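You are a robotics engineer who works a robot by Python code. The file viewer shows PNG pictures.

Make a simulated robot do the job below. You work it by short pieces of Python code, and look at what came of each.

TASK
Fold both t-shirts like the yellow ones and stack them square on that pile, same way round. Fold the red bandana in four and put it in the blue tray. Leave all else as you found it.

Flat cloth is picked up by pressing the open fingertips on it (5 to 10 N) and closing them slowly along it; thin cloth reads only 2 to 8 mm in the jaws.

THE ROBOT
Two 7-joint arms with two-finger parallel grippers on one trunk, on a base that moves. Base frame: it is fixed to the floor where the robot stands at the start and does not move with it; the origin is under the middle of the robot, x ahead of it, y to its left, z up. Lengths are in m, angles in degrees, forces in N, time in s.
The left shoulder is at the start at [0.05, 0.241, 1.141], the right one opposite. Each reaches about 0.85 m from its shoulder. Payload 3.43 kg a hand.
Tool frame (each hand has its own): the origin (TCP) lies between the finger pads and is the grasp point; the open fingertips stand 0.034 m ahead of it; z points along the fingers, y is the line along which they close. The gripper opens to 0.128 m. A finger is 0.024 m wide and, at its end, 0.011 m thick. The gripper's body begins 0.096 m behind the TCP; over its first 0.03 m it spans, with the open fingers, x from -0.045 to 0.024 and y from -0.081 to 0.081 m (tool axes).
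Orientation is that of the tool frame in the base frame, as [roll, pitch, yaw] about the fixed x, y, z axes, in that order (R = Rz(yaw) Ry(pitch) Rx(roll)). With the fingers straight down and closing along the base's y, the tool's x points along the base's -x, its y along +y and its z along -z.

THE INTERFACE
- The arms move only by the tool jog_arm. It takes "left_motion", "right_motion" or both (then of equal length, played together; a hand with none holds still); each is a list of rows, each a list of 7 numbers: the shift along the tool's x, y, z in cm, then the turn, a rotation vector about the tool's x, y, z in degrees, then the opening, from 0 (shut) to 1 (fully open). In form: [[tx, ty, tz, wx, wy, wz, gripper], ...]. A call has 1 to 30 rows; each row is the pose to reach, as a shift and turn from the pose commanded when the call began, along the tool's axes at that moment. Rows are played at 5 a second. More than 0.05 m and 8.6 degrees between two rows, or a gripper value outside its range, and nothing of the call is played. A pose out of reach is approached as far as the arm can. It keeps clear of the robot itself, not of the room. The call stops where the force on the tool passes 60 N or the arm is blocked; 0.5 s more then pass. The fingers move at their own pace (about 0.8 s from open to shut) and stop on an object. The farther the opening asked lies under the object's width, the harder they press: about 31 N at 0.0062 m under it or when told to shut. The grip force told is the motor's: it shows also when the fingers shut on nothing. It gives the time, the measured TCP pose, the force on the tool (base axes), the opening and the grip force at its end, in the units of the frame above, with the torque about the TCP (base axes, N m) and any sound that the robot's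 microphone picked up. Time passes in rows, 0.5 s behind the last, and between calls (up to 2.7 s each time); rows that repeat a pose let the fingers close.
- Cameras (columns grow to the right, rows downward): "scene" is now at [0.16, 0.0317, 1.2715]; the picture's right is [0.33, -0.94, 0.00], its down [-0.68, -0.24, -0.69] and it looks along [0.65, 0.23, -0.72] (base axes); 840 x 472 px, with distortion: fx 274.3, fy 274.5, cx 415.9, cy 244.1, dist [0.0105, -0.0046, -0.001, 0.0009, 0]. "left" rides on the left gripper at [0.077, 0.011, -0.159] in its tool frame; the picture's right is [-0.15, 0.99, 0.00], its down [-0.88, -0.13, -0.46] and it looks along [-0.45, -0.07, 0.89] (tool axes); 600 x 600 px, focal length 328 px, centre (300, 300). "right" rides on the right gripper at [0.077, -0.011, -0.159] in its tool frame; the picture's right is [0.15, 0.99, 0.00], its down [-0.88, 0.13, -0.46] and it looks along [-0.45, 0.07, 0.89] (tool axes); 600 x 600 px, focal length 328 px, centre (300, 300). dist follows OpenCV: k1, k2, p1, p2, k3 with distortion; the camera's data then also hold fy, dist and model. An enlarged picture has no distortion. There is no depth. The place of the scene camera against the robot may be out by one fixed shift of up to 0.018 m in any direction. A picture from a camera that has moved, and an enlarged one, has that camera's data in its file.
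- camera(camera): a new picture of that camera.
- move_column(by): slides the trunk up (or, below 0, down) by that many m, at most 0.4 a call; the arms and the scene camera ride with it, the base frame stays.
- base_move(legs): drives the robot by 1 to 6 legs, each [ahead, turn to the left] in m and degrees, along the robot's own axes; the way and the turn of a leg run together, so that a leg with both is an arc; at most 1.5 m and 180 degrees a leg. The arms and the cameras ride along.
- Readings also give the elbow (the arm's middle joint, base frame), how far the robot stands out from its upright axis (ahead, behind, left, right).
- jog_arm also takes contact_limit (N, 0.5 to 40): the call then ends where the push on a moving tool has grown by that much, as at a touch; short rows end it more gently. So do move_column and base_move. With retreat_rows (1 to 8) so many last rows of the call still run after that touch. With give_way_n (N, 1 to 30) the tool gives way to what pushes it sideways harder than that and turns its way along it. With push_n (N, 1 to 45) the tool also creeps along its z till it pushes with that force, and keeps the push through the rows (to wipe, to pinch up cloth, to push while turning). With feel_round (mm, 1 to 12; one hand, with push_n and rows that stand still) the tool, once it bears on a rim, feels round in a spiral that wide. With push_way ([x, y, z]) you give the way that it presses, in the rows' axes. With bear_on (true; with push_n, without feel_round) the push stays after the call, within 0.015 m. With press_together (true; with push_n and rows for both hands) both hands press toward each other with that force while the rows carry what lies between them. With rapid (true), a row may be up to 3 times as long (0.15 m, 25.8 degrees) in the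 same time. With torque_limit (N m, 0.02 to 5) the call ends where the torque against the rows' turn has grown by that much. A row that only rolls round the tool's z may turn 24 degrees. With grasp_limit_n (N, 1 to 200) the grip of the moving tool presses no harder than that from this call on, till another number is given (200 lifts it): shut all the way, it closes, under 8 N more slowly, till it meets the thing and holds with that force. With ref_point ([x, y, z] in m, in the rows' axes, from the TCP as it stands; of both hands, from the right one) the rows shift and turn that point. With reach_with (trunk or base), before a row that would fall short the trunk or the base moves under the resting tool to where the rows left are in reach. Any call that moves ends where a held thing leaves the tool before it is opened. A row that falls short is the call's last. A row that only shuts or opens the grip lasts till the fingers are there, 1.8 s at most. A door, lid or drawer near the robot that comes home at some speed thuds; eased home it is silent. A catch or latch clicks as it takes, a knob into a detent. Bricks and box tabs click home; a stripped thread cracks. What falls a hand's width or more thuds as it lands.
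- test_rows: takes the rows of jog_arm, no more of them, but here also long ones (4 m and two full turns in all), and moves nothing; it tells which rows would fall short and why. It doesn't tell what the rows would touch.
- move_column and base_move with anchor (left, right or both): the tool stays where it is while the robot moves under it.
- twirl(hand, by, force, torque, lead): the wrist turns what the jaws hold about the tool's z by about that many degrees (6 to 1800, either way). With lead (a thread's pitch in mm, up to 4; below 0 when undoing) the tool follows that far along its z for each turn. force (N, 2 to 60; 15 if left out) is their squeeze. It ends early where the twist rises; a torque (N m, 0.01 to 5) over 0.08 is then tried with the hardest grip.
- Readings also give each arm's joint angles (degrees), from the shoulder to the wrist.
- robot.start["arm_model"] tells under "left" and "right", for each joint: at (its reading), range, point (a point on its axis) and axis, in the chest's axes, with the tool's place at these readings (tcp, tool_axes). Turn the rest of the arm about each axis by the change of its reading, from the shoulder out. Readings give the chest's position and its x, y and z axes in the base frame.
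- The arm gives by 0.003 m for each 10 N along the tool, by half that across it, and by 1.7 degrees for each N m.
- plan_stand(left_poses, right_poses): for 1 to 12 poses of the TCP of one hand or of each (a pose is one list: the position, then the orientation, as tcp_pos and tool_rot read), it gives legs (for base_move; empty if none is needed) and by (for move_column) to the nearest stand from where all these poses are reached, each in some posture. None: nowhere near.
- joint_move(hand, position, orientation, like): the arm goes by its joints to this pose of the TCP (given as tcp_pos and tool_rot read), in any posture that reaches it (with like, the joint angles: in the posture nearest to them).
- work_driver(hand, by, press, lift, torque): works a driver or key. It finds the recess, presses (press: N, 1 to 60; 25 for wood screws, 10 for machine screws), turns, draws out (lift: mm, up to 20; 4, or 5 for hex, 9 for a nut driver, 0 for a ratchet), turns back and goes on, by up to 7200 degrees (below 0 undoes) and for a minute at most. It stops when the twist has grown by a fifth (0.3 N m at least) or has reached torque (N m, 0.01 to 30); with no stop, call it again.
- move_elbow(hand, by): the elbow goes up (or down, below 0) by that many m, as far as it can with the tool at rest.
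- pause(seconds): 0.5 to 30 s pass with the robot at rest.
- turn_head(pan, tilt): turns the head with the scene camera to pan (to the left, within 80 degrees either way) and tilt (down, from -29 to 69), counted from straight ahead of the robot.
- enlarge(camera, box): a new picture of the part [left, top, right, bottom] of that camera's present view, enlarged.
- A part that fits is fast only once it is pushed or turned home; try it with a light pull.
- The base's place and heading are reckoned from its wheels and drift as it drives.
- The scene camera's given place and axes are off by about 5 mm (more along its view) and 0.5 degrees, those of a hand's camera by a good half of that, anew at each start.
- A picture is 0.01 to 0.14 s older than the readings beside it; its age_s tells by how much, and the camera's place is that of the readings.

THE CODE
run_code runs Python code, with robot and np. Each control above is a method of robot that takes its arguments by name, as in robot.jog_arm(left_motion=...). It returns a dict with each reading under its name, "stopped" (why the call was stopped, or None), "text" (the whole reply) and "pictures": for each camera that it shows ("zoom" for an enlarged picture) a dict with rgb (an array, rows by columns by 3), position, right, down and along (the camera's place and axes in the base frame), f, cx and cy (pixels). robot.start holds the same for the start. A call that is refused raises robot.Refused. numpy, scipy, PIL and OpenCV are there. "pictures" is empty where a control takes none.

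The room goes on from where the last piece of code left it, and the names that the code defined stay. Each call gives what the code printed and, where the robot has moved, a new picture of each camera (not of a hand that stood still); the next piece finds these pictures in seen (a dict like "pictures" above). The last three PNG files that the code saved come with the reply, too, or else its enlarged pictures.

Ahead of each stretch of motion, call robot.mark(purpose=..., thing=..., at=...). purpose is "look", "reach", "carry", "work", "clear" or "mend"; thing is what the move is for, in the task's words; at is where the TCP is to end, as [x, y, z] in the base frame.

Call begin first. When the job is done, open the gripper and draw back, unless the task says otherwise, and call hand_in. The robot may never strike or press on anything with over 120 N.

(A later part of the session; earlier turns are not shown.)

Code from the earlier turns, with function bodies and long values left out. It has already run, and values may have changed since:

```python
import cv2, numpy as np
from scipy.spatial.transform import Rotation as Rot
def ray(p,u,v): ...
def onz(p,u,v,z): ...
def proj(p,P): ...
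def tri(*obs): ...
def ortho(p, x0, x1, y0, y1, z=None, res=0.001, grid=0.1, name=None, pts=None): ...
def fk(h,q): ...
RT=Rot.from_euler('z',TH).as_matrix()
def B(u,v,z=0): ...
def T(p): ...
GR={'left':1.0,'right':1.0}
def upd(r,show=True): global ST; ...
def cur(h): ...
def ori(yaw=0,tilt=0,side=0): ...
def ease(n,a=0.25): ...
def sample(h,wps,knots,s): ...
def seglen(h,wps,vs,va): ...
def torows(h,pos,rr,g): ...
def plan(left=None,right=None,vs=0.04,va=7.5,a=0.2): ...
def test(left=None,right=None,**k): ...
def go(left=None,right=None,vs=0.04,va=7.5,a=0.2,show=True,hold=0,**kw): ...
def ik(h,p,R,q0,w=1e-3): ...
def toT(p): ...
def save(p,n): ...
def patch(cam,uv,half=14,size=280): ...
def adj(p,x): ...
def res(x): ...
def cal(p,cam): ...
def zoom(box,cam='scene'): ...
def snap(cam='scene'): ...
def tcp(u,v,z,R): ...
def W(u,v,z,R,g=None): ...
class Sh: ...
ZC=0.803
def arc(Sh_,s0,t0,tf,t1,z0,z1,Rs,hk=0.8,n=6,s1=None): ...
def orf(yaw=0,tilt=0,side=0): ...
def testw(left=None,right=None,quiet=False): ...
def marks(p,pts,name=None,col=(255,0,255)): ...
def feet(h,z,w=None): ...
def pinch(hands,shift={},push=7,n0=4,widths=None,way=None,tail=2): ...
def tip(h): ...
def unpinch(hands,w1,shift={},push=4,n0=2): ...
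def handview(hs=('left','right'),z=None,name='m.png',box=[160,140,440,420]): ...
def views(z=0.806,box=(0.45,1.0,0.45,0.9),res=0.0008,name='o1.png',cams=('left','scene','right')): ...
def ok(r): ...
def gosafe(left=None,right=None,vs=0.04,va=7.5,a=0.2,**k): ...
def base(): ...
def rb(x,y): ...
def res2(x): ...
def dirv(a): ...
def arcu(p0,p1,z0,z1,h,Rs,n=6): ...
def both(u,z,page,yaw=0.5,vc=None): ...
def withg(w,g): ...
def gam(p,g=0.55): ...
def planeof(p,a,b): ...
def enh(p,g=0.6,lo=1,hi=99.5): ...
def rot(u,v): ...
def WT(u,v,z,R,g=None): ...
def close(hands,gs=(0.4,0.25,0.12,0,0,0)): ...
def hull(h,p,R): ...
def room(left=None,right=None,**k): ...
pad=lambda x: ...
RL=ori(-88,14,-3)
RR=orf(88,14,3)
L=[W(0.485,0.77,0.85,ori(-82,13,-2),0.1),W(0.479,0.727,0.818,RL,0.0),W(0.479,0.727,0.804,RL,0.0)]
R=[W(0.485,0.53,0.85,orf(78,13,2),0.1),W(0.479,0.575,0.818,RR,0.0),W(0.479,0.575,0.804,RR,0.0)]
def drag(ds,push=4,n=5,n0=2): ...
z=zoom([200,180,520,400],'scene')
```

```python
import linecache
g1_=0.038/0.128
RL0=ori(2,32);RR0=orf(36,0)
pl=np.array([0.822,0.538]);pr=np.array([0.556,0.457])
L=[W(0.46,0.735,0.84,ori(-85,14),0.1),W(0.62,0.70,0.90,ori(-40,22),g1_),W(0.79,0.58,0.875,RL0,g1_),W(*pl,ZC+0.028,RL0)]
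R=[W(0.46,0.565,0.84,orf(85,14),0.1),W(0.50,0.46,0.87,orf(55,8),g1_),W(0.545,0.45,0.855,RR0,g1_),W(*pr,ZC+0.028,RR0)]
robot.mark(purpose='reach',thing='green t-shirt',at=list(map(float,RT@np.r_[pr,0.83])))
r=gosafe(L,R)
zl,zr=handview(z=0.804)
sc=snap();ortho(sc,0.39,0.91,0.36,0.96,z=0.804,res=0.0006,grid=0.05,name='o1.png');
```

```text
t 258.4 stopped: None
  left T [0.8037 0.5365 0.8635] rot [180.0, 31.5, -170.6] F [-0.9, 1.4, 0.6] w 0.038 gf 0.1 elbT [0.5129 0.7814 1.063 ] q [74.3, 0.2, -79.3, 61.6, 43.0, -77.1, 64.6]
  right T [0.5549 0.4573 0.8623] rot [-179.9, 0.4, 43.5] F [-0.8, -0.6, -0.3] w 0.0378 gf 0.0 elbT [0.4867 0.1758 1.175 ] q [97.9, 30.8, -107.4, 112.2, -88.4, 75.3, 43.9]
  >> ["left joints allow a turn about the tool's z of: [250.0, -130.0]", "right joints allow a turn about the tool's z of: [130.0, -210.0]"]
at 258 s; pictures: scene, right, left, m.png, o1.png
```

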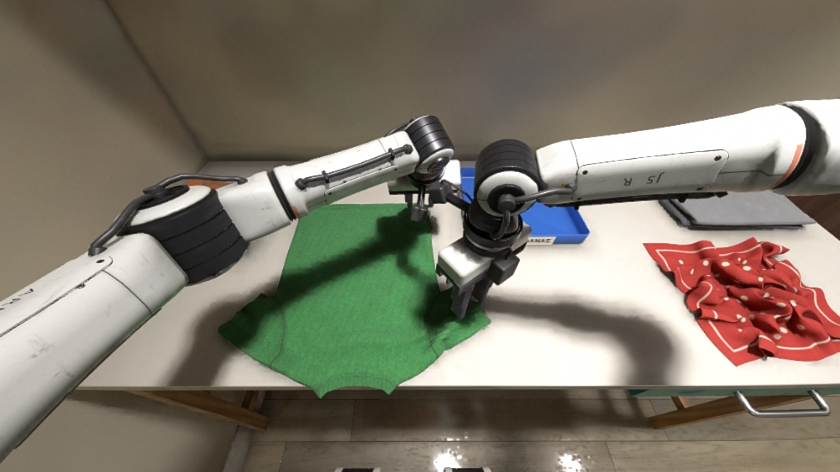

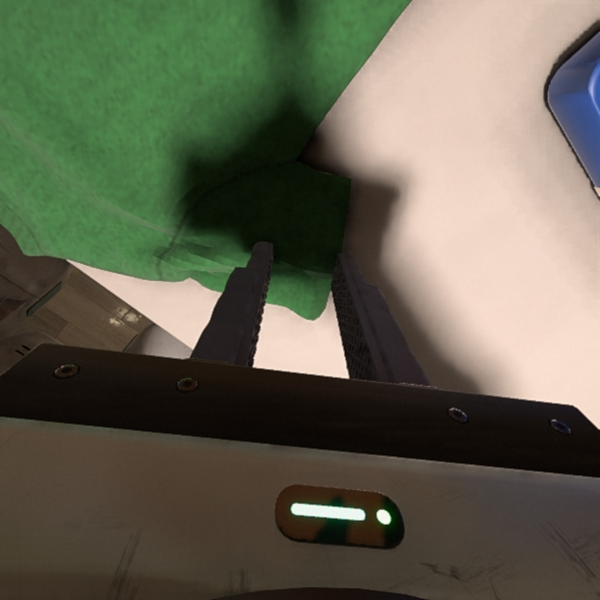

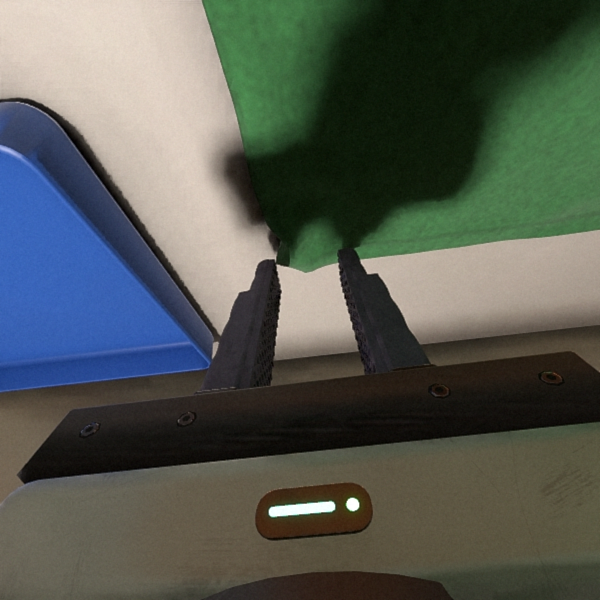

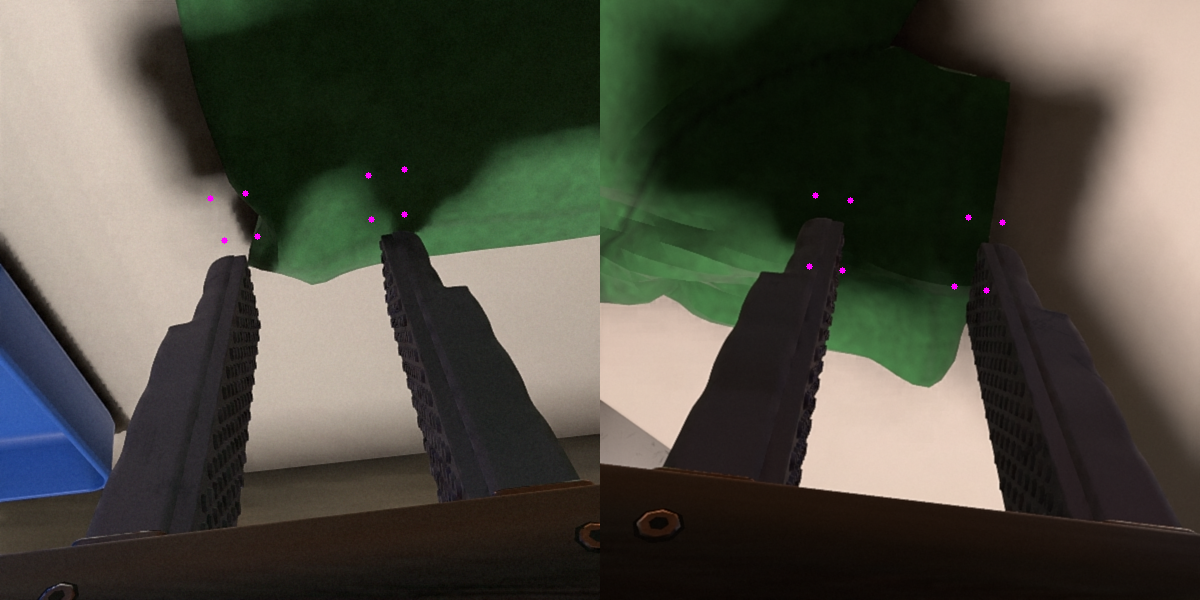

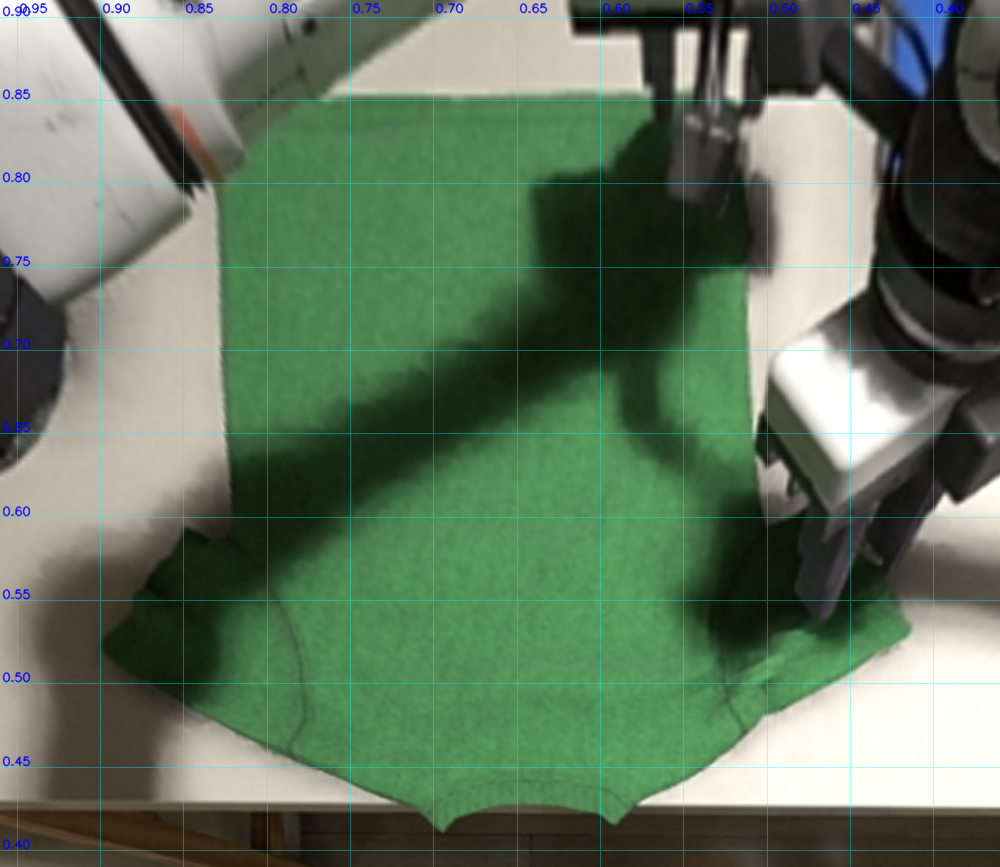

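```python
G=Sh((0.415,0.648),3.5)
pl=np.array([0.826,0.5455]);inw=dirv(126)
gosafe([W(*pl,ZC+0.003,RL0)],[W(*pr,ZC+0.003,RR0)],vs=0.015,show=False)
pinch(['left','right'],{'left':dirv(92),'right':inw},push=7,tail=3)
zl,zr=handview()
print(tip('left'),G.st(tip('left')),tip('right'),G.st(tip('right')))
```

```text
t 261.9 stopped: None
  left T [0.8088 0.5593 0.8378] rot [-179.5, 32.3, -170.8] F [0.1, -0.4, 7.9] w 0.004 gf 31.6 elbT [0.5095 0.8021 1.046 ] q [71.5, 4.0, -79.6, 63.7, 41.0, -73.7, 64.1]
  right T [0.5487 0.4701 0.8364] rot [179.8, -0.4, 43.3] F [1.9, 0.0, 7.9] w 0.0068 gf 5.9 elbT [0.4944 0.1889 1.164 ] q [95.9, 28.0, -109.8, 112.0, -91.9, 72.2, 47.3]
  >> ['left_mean force: [0.28, -0.3, 7.84]', 'right_mean force: [2.25, -0.22, 8.12]', "left joints allow a turn about the tool's z of: [250.0, -130.0]", "right joints allow a turn about the tool's z of: [120.0, -220.0]"]
[0.8269 0.5596 0.8026] [ 0.4058 -0.1134] [0.549  0.4702 0.8023] [ 0.1229 -0.1857]
at 262 s; pictures: scene, right, left, m.png
```

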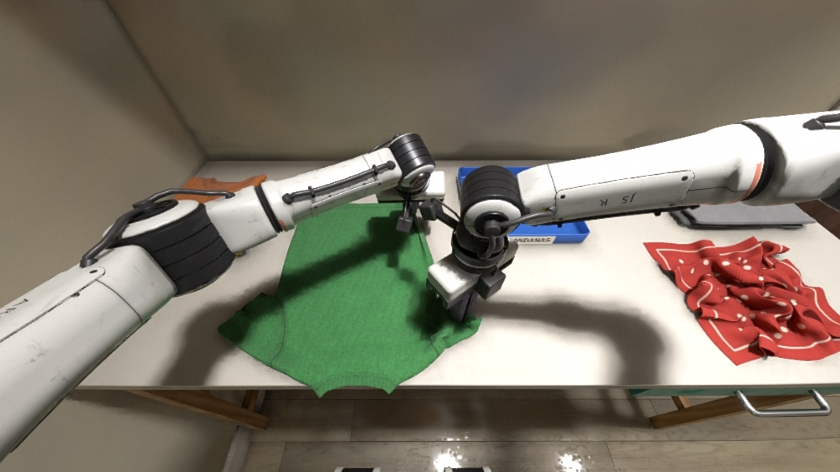

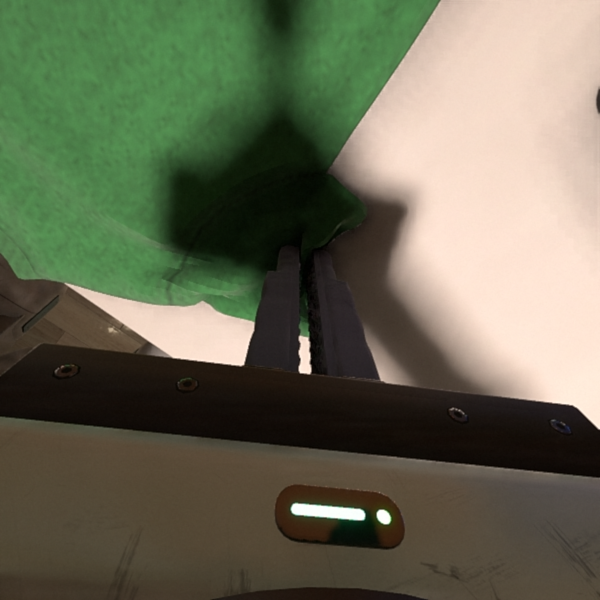

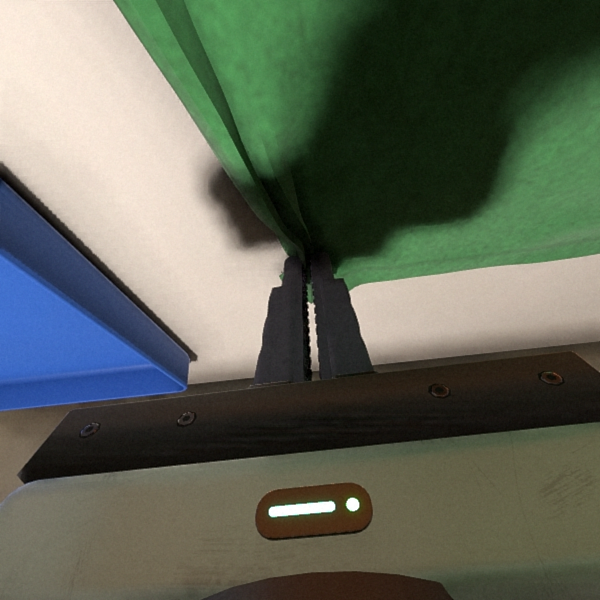

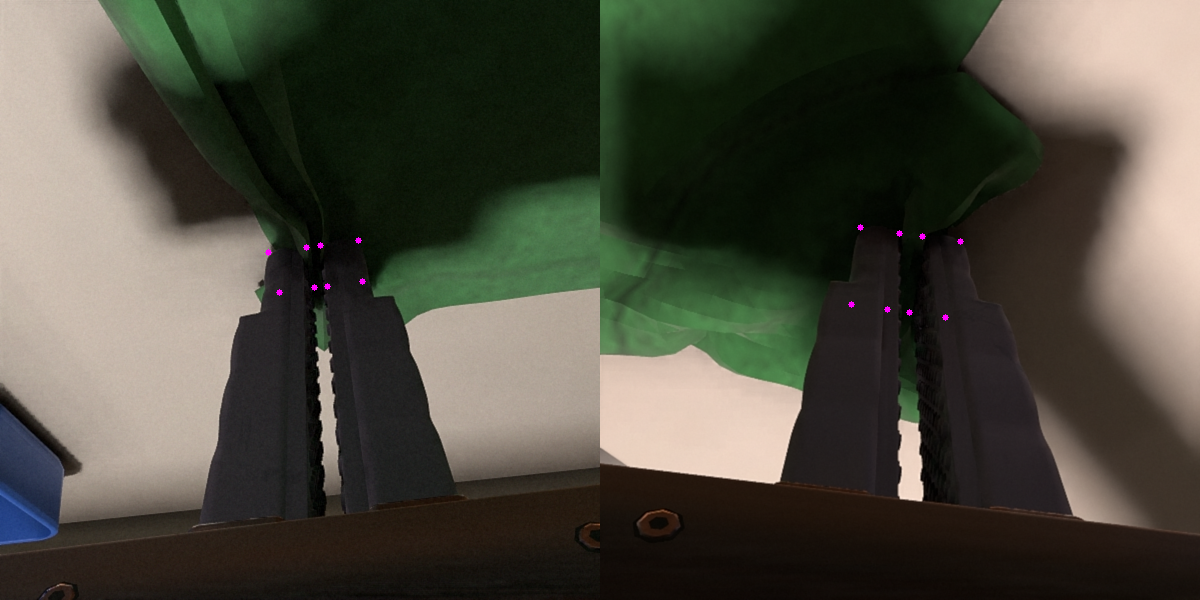

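```python
sl,tl=G.st(tip('left'));sr,tr=G.st(tip('right'))
La=arc(G,sl,tl,tl+0.028,-0.066,ZC,ZC+0.017,[cur('left')[1],ori(3,28,-33)],hk=0.8)
Ra=arc(G,sr,tr,-0.09,0.005,ZC,ZC+0.025,[cur('right')[1],orf(-26,0,0)],hk=0.75,s1=sr+0.006)
robot.mark(purpose='work',thing='green t-shirt',at=list(map(float,RT@Ra[-1][0])))
gosafe(La,Ra,vs=0.025,va=6)
views(0.806,(0.39,0.91,0.45,0.92),0.0008)
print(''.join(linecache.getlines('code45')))
```

```text
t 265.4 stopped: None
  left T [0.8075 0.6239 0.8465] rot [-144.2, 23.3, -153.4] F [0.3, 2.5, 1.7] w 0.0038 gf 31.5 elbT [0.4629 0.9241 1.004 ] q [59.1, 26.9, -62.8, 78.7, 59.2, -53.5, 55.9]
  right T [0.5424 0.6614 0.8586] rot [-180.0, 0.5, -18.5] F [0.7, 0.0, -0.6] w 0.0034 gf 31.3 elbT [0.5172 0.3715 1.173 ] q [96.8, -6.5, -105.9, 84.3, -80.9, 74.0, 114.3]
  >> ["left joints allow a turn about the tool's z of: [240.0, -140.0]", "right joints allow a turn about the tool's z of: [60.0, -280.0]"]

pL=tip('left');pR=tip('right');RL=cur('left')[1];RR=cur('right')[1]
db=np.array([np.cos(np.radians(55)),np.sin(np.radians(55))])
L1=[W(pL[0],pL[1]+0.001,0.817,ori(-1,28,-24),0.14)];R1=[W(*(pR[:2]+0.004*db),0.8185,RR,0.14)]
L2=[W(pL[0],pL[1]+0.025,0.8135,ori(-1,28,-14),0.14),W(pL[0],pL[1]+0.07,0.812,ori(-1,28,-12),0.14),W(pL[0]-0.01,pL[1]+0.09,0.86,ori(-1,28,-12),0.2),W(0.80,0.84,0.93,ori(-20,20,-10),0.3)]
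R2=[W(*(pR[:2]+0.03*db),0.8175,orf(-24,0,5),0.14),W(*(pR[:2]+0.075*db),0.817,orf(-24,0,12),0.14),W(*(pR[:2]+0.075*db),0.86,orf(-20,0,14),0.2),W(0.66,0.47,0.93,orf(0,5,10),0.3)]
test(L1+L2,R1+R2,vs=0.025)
at 265 s; pictures: scene, right, left, o1.png
```

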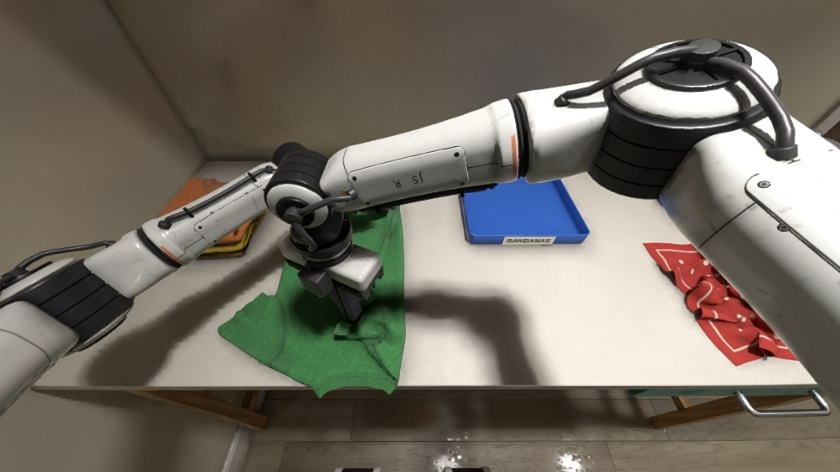

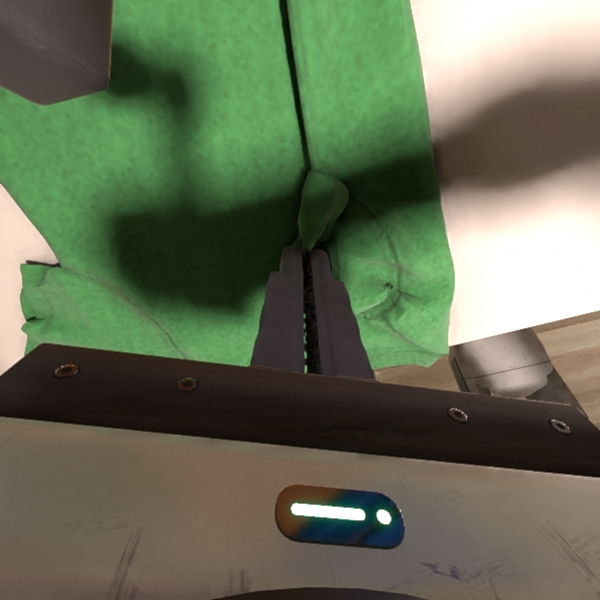

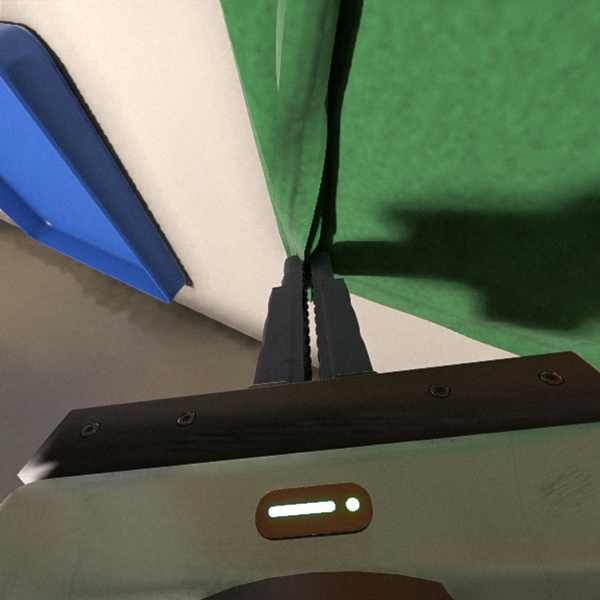

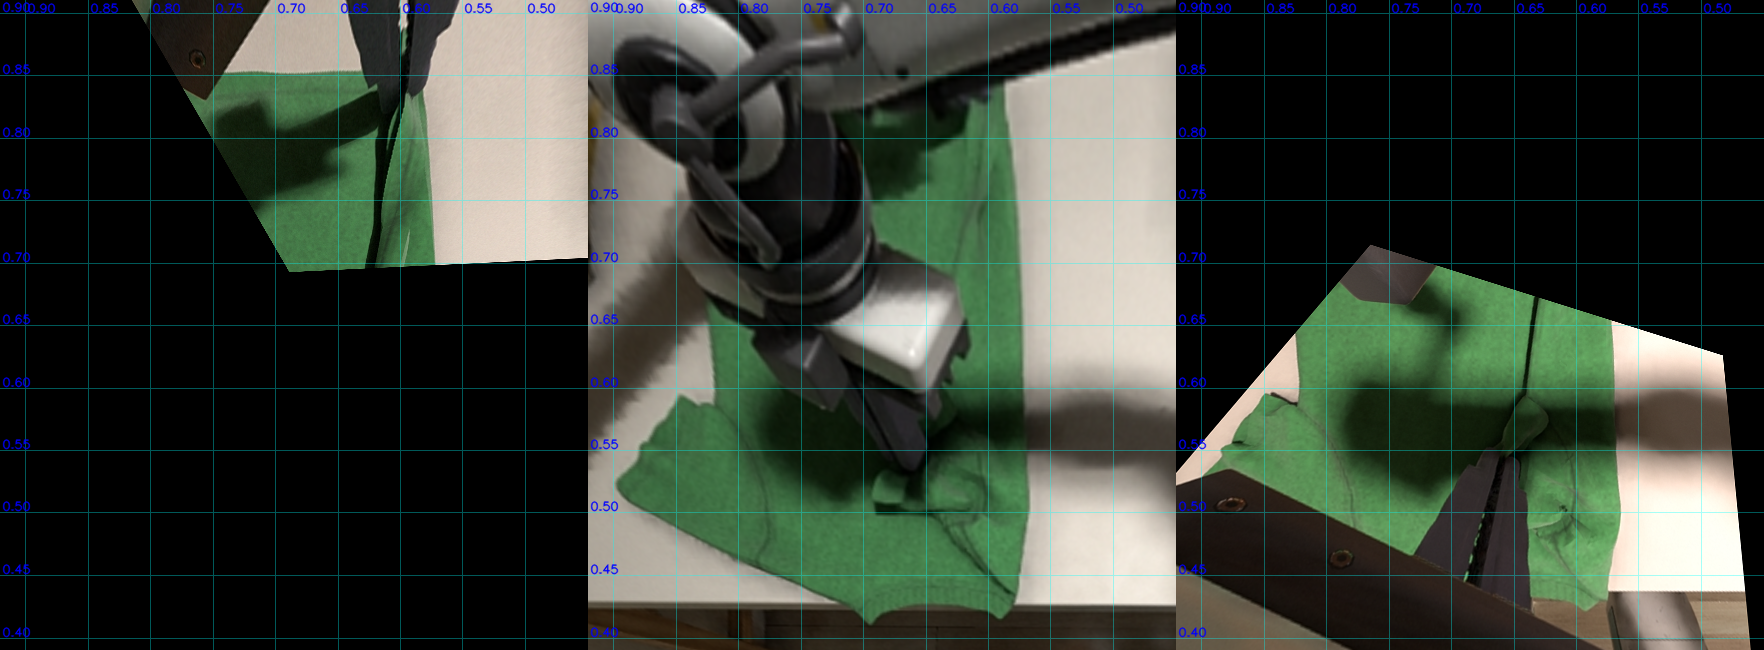

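```python
pL=tip('left');pR=tip('right');RL=cur('left')[1];RR=cur('right')[1]
db=dirv(62)
L1=[W(pL[0],pL[1]+0.001,0.817,ori(3,28,-24),0.14)];R1=[W(*(pR[:2]+0.004*db),0.8185,RR,0.14)]
L2=[W(pL[0]-0.001,pL[1]+0.025,0.8135,ori(3,28,-14),0.14),W(pL[0]-0.004,pL[1]+0.07,0.812,ori(3,28,-12),0.14),W(pL[0]-0.015,pL[1]+0.09,0.86,ori(3,28,-12),0.2),W(0.66,0.80,0.915,ori(-15,15,-8),0.3),W(*rb(0.45,0.20),0.905,ori(-48,2,0),g1_)]
R2=[W(*(pR[:2]+0.03*db),0.8175,orf(-26,0,5),0.14),W(*(pR[:2]+0.07*db),0.817,orf(-26,0,12),0.14),W(*(pR[:2]+0.07*db),0.86,orf(-20,0,14),0.2),W(0.64,0.58,0.91,orf(-15,15,10),0.3),W(*rb(0.63,0.0),0.90,orf(-15,30,5),g1_)]
def asif(ws,h,c=None):
    "the same waypoints as they would lie for the present stand, were the base at c with heading h"
    c0,h0=base();c=c0 if c is None else np.array(c)
    M=Rot.from_euler('z',h0-h,degrees=True).as_matrix()
    return [(M@(np.array(w[0])-np.r_[c,0])+np.r_[c0,0],M@w[1],0.2) for w in ws]
ql=np.array([0.545,0.855]);qr=np.array([0.818,0.80])
Lf=[W(*ql,0.83,ori(-28,0)),W(*ql,ZC,ori(-28,0))]+arc(G,0.138,0.187,0.09,-0.005,ZC,ZC+0.025,[ori(-28,0),ori(32,0,10)],hk=0.75)
Rf=[W(*qr,0.83,orf(2,32)),W(*qr,ZC,orf(2,32))]+arc(G,0.41,0.115,0.087,0.066,ZC,ZC+0.02,[orf(2,32),orf(3,27,42)],hk=0.8)
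test(L1+L2,R1+R2,vs=0.025)
for h in (0,8,14,20,28):
    print(h,end=': ');testw(L1+L2+asif(Lf,h),R1+R2+asif(Rf,h))
```

```text
23 rows: every row is in reach
0: right hand would fall short: row 7, 8, 9, 10, 11 (row 7: the arm would meet the robot's body; short by 0.135 m and 10.0 degrees; the last pose is in reach with the trunk moved by -0.1 m; with reach_with the robot looks for a place from which the rows are in reach)
8: right hand would fall short: row 7, 8, 9, 10 (row 7: the arm would meet the robot's body; short by 0.069 m and 5.0 degrees; another posture of the arm reaches the last pose; with reach_with the robot looks for a place from which the rows are in reach)
14: right hand would fall short: row 7, 8, 9 (row 7: the arm would meet the robot's body; short by 0.026 m and 1.0 degrees; another posture of the arm reaches the last pose; with reach_with the robot looks for a place from which the rows are in reach)
20: every row is in reach
28: every row is in reach
at 265 s; pictures: scene
```

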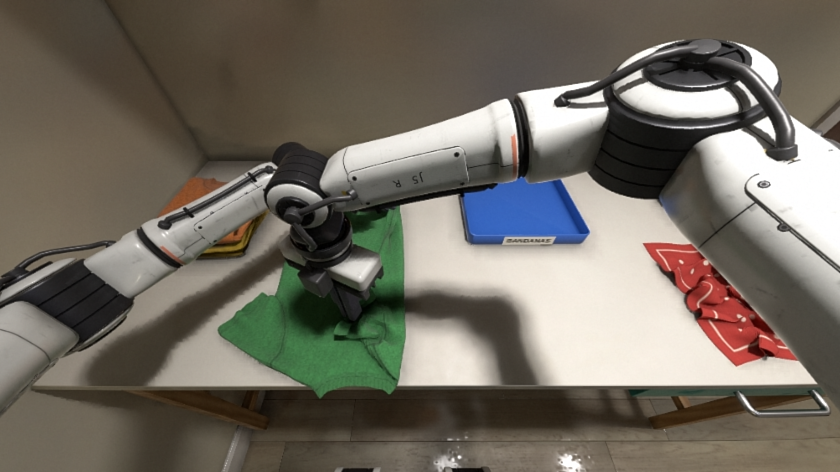

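```python
hl=asif([W(0.543,0.852,0.875,ori(-28,0))],24)[0];hr=asif([W(0.805,0.795,0.875,orf(2,32))],24)[0]
L2=L2[:3]+[W(0.72,0.70,0.895,ori(-22,15,-8),0.3),withg(hl,g1_)]
R2=R2[:3]+[W(0.66,0.56,0.90,orf(-20,12,8),0.3),withg(hr,g1_)]
print(hl[0],hr[0])
# the hands pass one another: least distance of their hulls
out=plan(L1+L2,R1+R2)
from scipy.spatial.distance import cdist
print([round(cdist(hull('left',out['left'][0][i],out['left'][1][i]),hull('right',out['right'][0][i],out['right'][1][i])).min(),3) for i in range(len(out['left'][0]))])
test(L1+L2,R1+R2,vs=0.025)
```

```text
[0.6277 0.6729 0.909 ] [0.8271 0.521  0.9102]
[np.float64(0.023), np.float64(0.025), np.float64(0.02), np.float64(0.016), np.float64(0.022), np.float64(0.01), np.float64(0.012), np.float64(0.025), np.float64(0.023), np.float64(0.031), np.float64(0.029), np.float64(0.033), np.float64(0.025), np.float64(0.024), np.float64(0.018), np.float64(0.04), np.float64(0.039), np.float64(0.031), np.float64(0.028)]
25 rows: every row is in reach
at 265 s; pictures: scene
```

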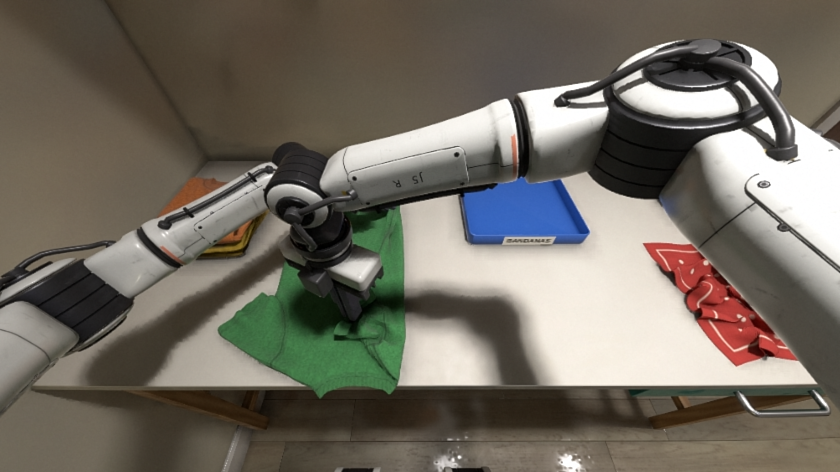

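```python
def gap(L,R,**k):
    out=plan(L,R,**k)
    return np.round([cdist(hull('left',out['left'][0][i],out['left'][1][i]),hull('right',out['right'][0][i],out['right'][1][i])).min() for i in range(len(out['left'][0]))],3)
hl=asif([W(0.535,0.865,0.875,ori(-28,0))],24)[0];hr=asif([W(0.81,0.785,0.875,orf(2,24))],24)[0]
L2=[W(pL[0],pL[1]+0.025,0.8135,ori(3,24,-14),0.14),W(pL[0]-0.002,pL[1]+0.07,0.812,ori(3,22,-12),0.14),W(pL[0]-0.005,pL[1]+0.10,0.86,ori(0,18,-12),0.2),W(0.74,0.77,0.895,ori(-22,10,-8),0.3),withg(hl,g1_)]
R2=[W(*(pR[:2]+0.03*db),0.8175,orf(-26,3,5),0.14),W(*(pR[:2]+0.065*db),0.817,orf(-26,6,12),0.14),W(0.555,0.68,0.86,orf(-20,6,14),0.2),W(0.64,0.50,0.90,orf(-20,12,8),0.3),withg(hr,g1_)]
print(gap(L1+L2,R1+R2))
Rf=[W(*qr,0.83,orf(2,24)),W(*qr,ZC,orf(2,24))]+arc(G,0.41,0.115,0.087,0.066,ZC,ZC+0.02,[orf(2,24),orf(3,22,38)],hk=0.8)
testw(L1+L2+asif(Lf,24),R1+R2+asif(Rf,24));r=test(L1+L2,R1+R2,vs=0.025)
if ok(r):
    robot.mark(purpose='clear',thing='green t-shirt',at=list(map(float,RT@hl[0])))
    go(L1,R1,vs=0.01,va=5,hold=1,show=False)
    go(L2[:3],R2[:3],vs=0.022,show=False)
    robot.mark(purpose='reach',thing='green t-shirt',at=list(map(float,RT@np.array([0.535,0.865,0.91]))))
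    go(L2[3:],R2[3:],show=False)
    upd(robot.base_move(legs=[[0,24]]));print(base())
    views(0.806,(0.39,0.91,0.5,0.95),0.0008)
```

```text
[0.023 0.025 0.022 0.022 0.028 0.016 0.054 0.08  0.1   0.137 0.15  0.168 0.16  0.135 0.094 0.071 0.082 0.073 0.061 0.06 ]
every row is in reach
26 rows: every row is in reach
t 273.1 stopped: None
  left T [0.533  0.8646 0.9084] rot [-180.0, -0.1, 159.8] F [0.9, 0.9, 0.3] w 0.0369 gf 0.1 elbT [0.2977 1.0423 1.086 ] q [77.0, 31.5, -72.7, 98.9, 80.5, -101.9, 13.3]
  right T [0.7944 0.7851 0.9095] rot [179.9, -23.8, 9.7] F [0.4, 0.7, -0.6] w 0.0384 gf 0.0 elbT [0.5748 0.5122 1.174 ] q [97.3, -2.3, -112.2, 46.1, -91.9, 71.0, 72.6]
(array([0.163 , 0.5556]), 24.200000000000003)
at 273 s; pictures: scene, right, left, o1.png
```

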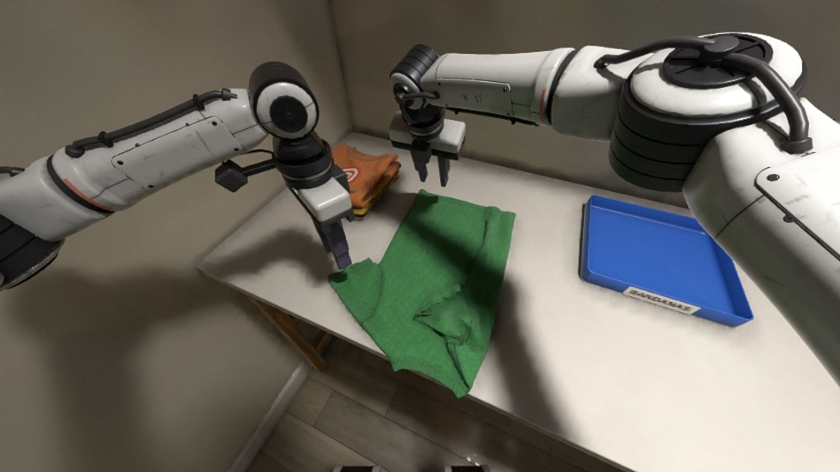

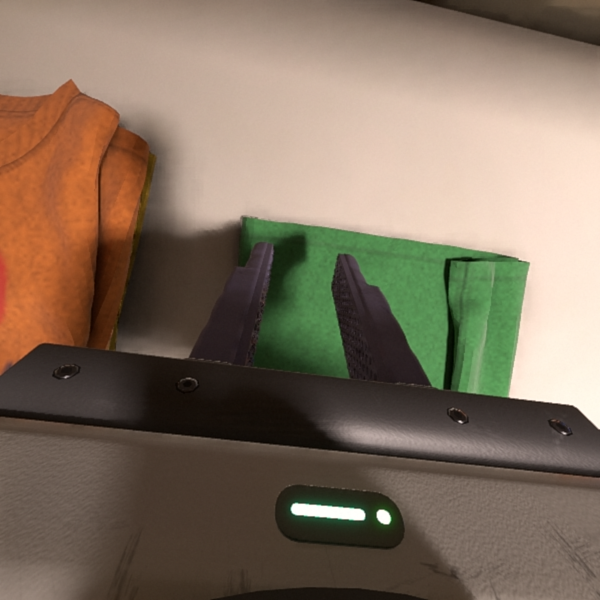

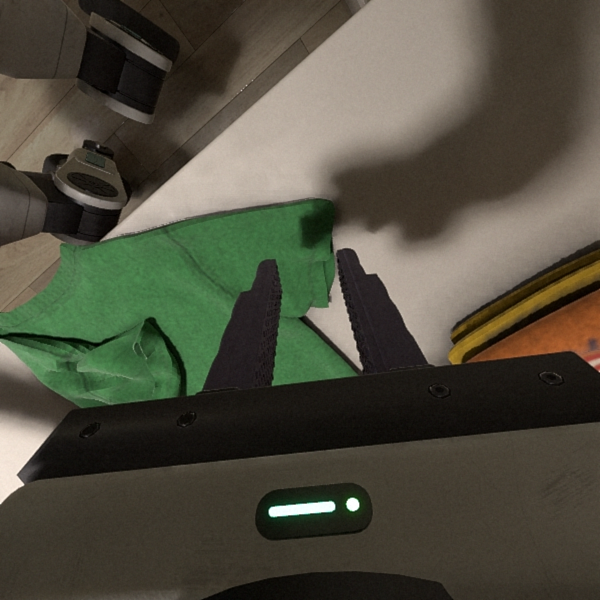

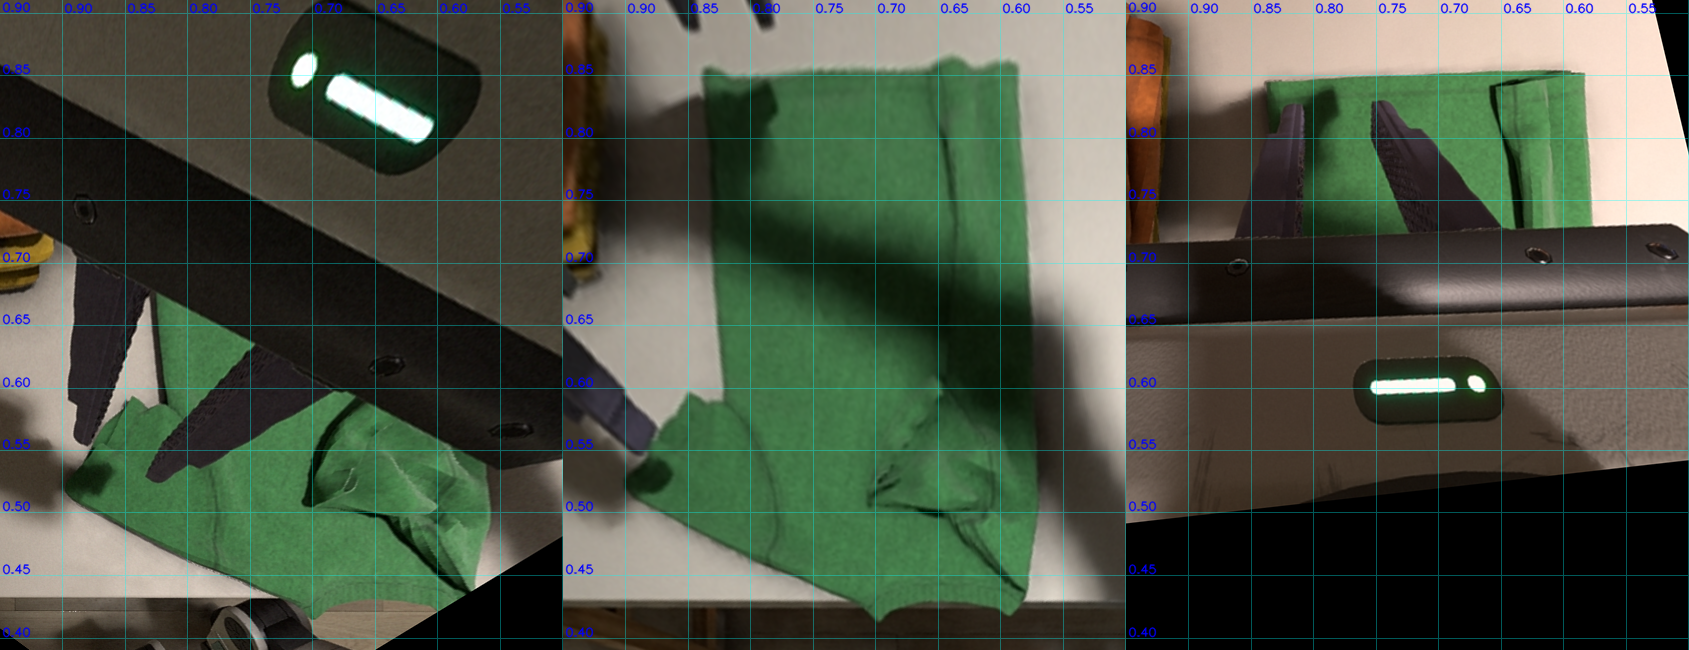

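```python
ql=np.array([0.536,0.853]);qr=np.array([0.822,0.8075]);inw=dirv(-122)
RL0=ori(-32,0);RR0=orf(4,24)
gosafe([W(*ql,0.835,RL0),W(*ql,ZC+0.012,RL0)],[W(*qr,0.835,RR0),W(*qr,ZC+0.012,RR0)],vs=0.022)
zl,zr=handview(z=0.804)
```

```text
t 274.5 stopped: None
  left T [0.5354 0.853  0.8484] rot [179.9, -0.3, 155.4] F [0.6, 0.8, 0.7] w 0.0369 gf 0.0 elbT [0.2977 1.0343 1.058 ] q [71.6, 29.9, -76.4, 97.5, 74.7, -96.3, 9.0]
  right T [0.8078 0.8065 0.8508] rot [-179.8, -24.1, 11.4] F [1.5, 1.3, -0.6] w 0.0384 gf 0.1 elbT [0.5488 0.5529 1.122 ] q [87.6, -11.2, -112.7, 26.7, -92.7, 65.6, 63.2]
  >> ["left joints allow a turn about the tool's z of: [180.0, -170.0]", "right joints allow a turn about the tool's z of: [110.0, -230.0]"]
at 275 s; pictures: scene, right, left, m.png
```

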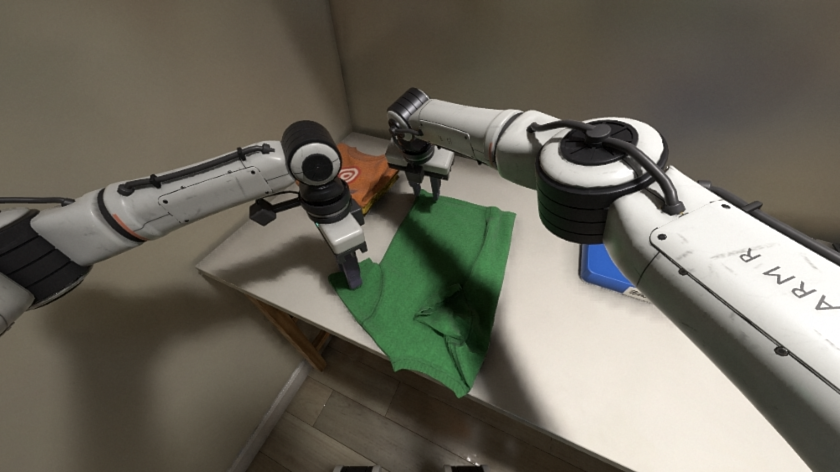

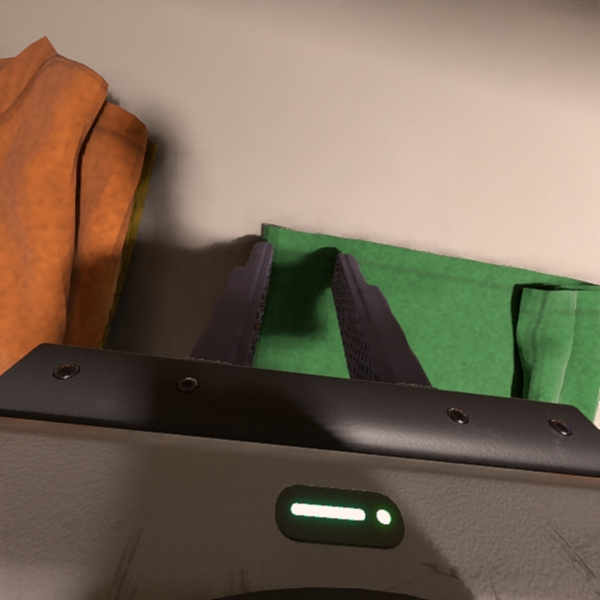

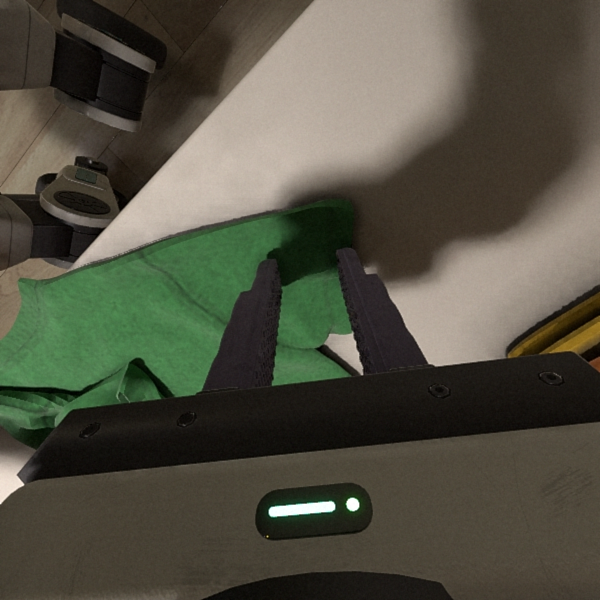

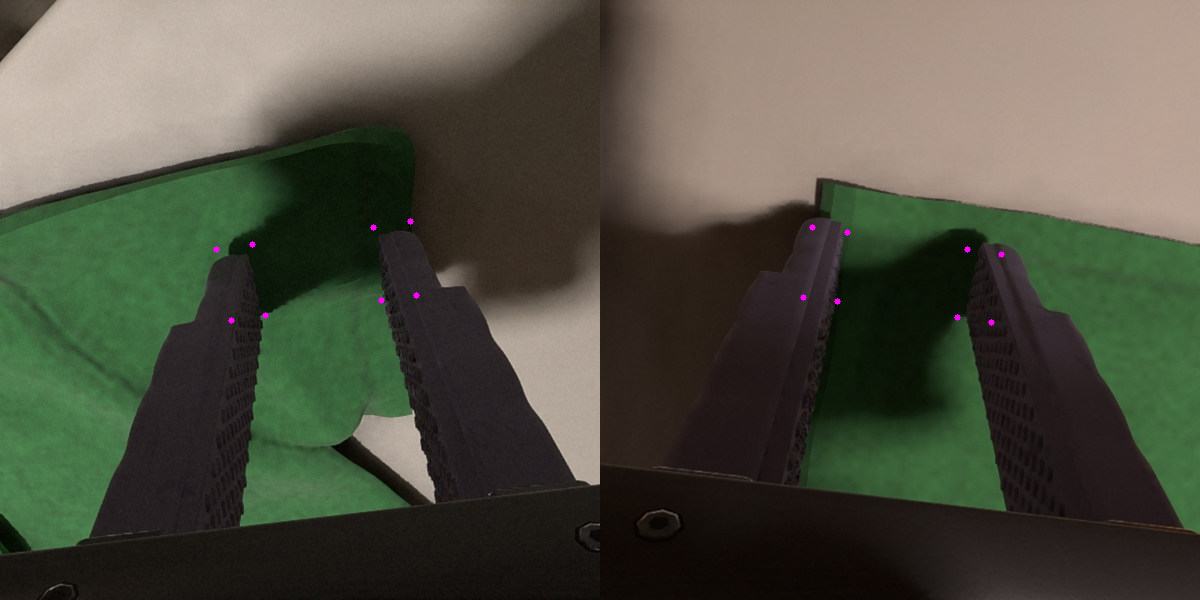

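```python
qr=qr+[0.003,-0.001]
gosafe([W(*ql,ZC+0.003,RL0)],[W(*qr,ZC+0.003,RR0)],vs=0.015,show=False)
pinch(['left','right'],{'left':inw,'right':dirv(-86)},push=7,tail=3)
zl,zr=handview()
print(tip('left'),G.st(tip('left')),tip('right'),G.st(tip('right')))
```

```text
t 278.2 stopped: None
  left T [0.5296 0.8391 0.8374] rot [179.9, 0.5, 155.4] F [1.2, 2.4, 8.9] w 0.0036 gf 30.8 elbT [0.2973 1.0313 1.05  ] q [69.9, 29.5, -76.9, 99.4, 73.0, -95.0, 11.2]
  right T [0.8145 0.7917 0.8376] rot [-179.8, -24.1, 11.4] F [-0.8, 3.9, 5.4] w 0.003 gf 31.2 elbT [0.559  0.5385 1.118 ] q [87.0, -8.0, -113.3, 30.4, -93.6, 63.9, 64.3]
  >> ['left_mean force: [2.53, 3.04, 7.51]', 'right_mean force: [-0.79, 3.01, 7.25]', "left joints allow a turn about the tool's z of: [180.0, -170.0]", "right joints allow a turn about the tool's z of: [110.0, -230.0]"]
[0.5299 0.839  0.8033] [0.1263 0.1836] [0.8284 0.7928 0.8017] [0.4215 0.1193]
at 278 s; pictures: scene, right, left, m.png
```

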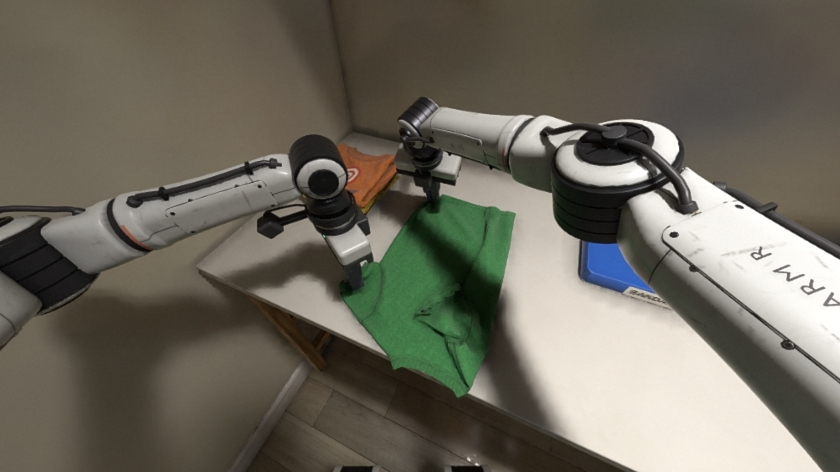

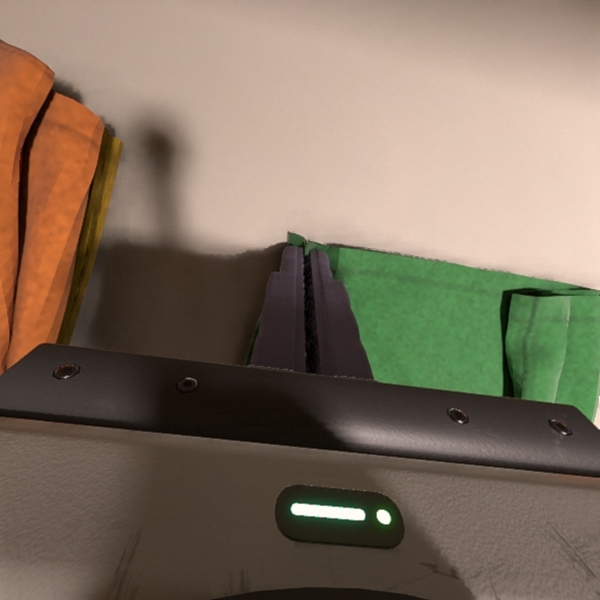

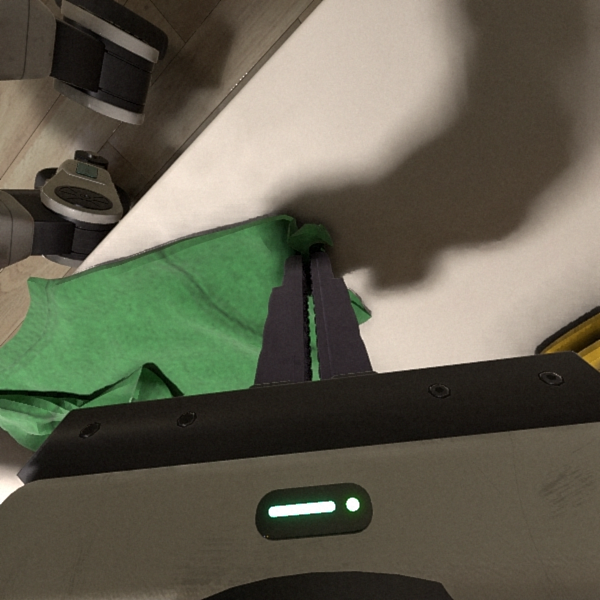

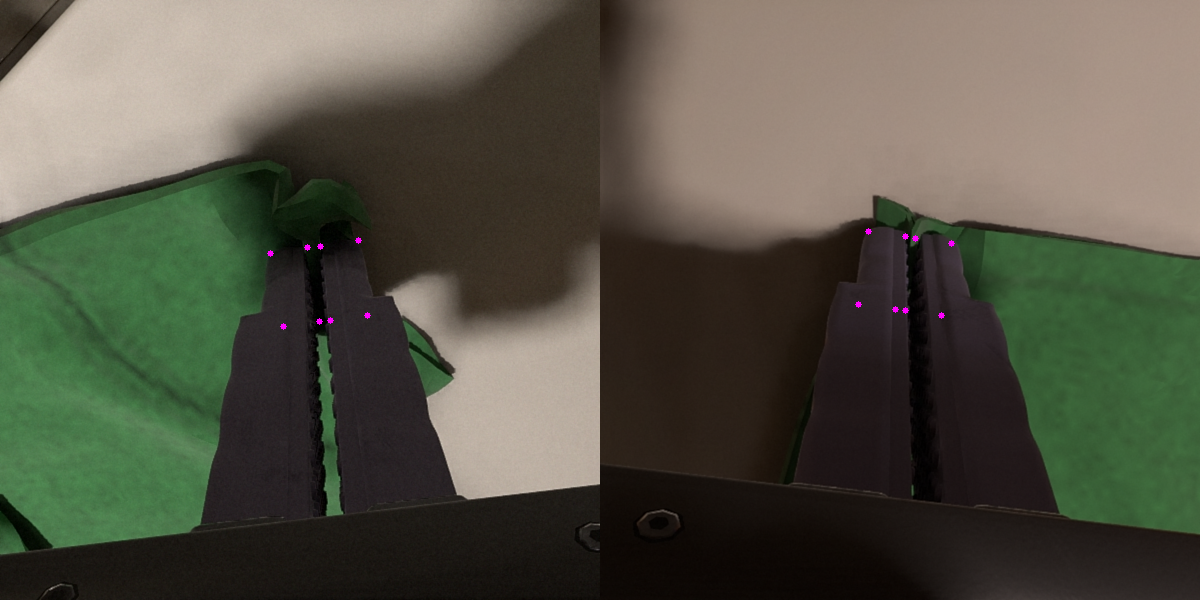

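```python
sl,tl=G.st(tip('left'));sr,tr=G.st(tip('right'))
La=arc(G,sl,tl,0.09,-0.001,ZC,ZC+0.028,[cur('left')[1],ori(32,0,6)],hk=0.78,s1=sl+0.006)
Ra=arc(G,sr,tr,tr-0.029,0.062,ZC,ZC+0.018,[cur('right')[1],orf(3,22,34)],hk=0.8)
print(gap(La,Ra))
robot.mark(purpose='work',thing='green t-shirt',at=list(map(float,RT@La[-1][0])))
gosafe(La,Ra,vs=0.025,va=6)
views(0.806,(0.39,0.91,0.5,0.85),0.0008)
```

```text
[0.076 0.075 0.069 0.064 0.061 0.057 0.051 0.047 0.052 0.057]
t 281.3 stopped: None
  left T [0.5488 0.6521 0.8607] rot [173.8, -0.2, -140.9] F [-1.1, -0.4, 1.3] w 0.0034 gf 30.8 elbT [0.4056 0.8871 1.091 ] q [81.0, -3.7, -87.9, 82.7, 81.4, -97.7, 93.9]
  right T [0.8195 0.7159 0.8464] rot [-144.4, -18.2, -2.4] F [-0.3, 0.9, -1.1] w 0.0029 gf 31.1 elbT [0.6161 0.3334 1.126 ] q [88.8, 32.2, -108.8, 77.5, -100.9, 32.9, 82.0]
  >> ["left joints allow a turn about the tool's z of: [260.0, -80.0]", "right joints allow a turn about the tool's z of: [90.0, -250.0]"]
at 281 s; pictures: scene, right, left, o1.png
```

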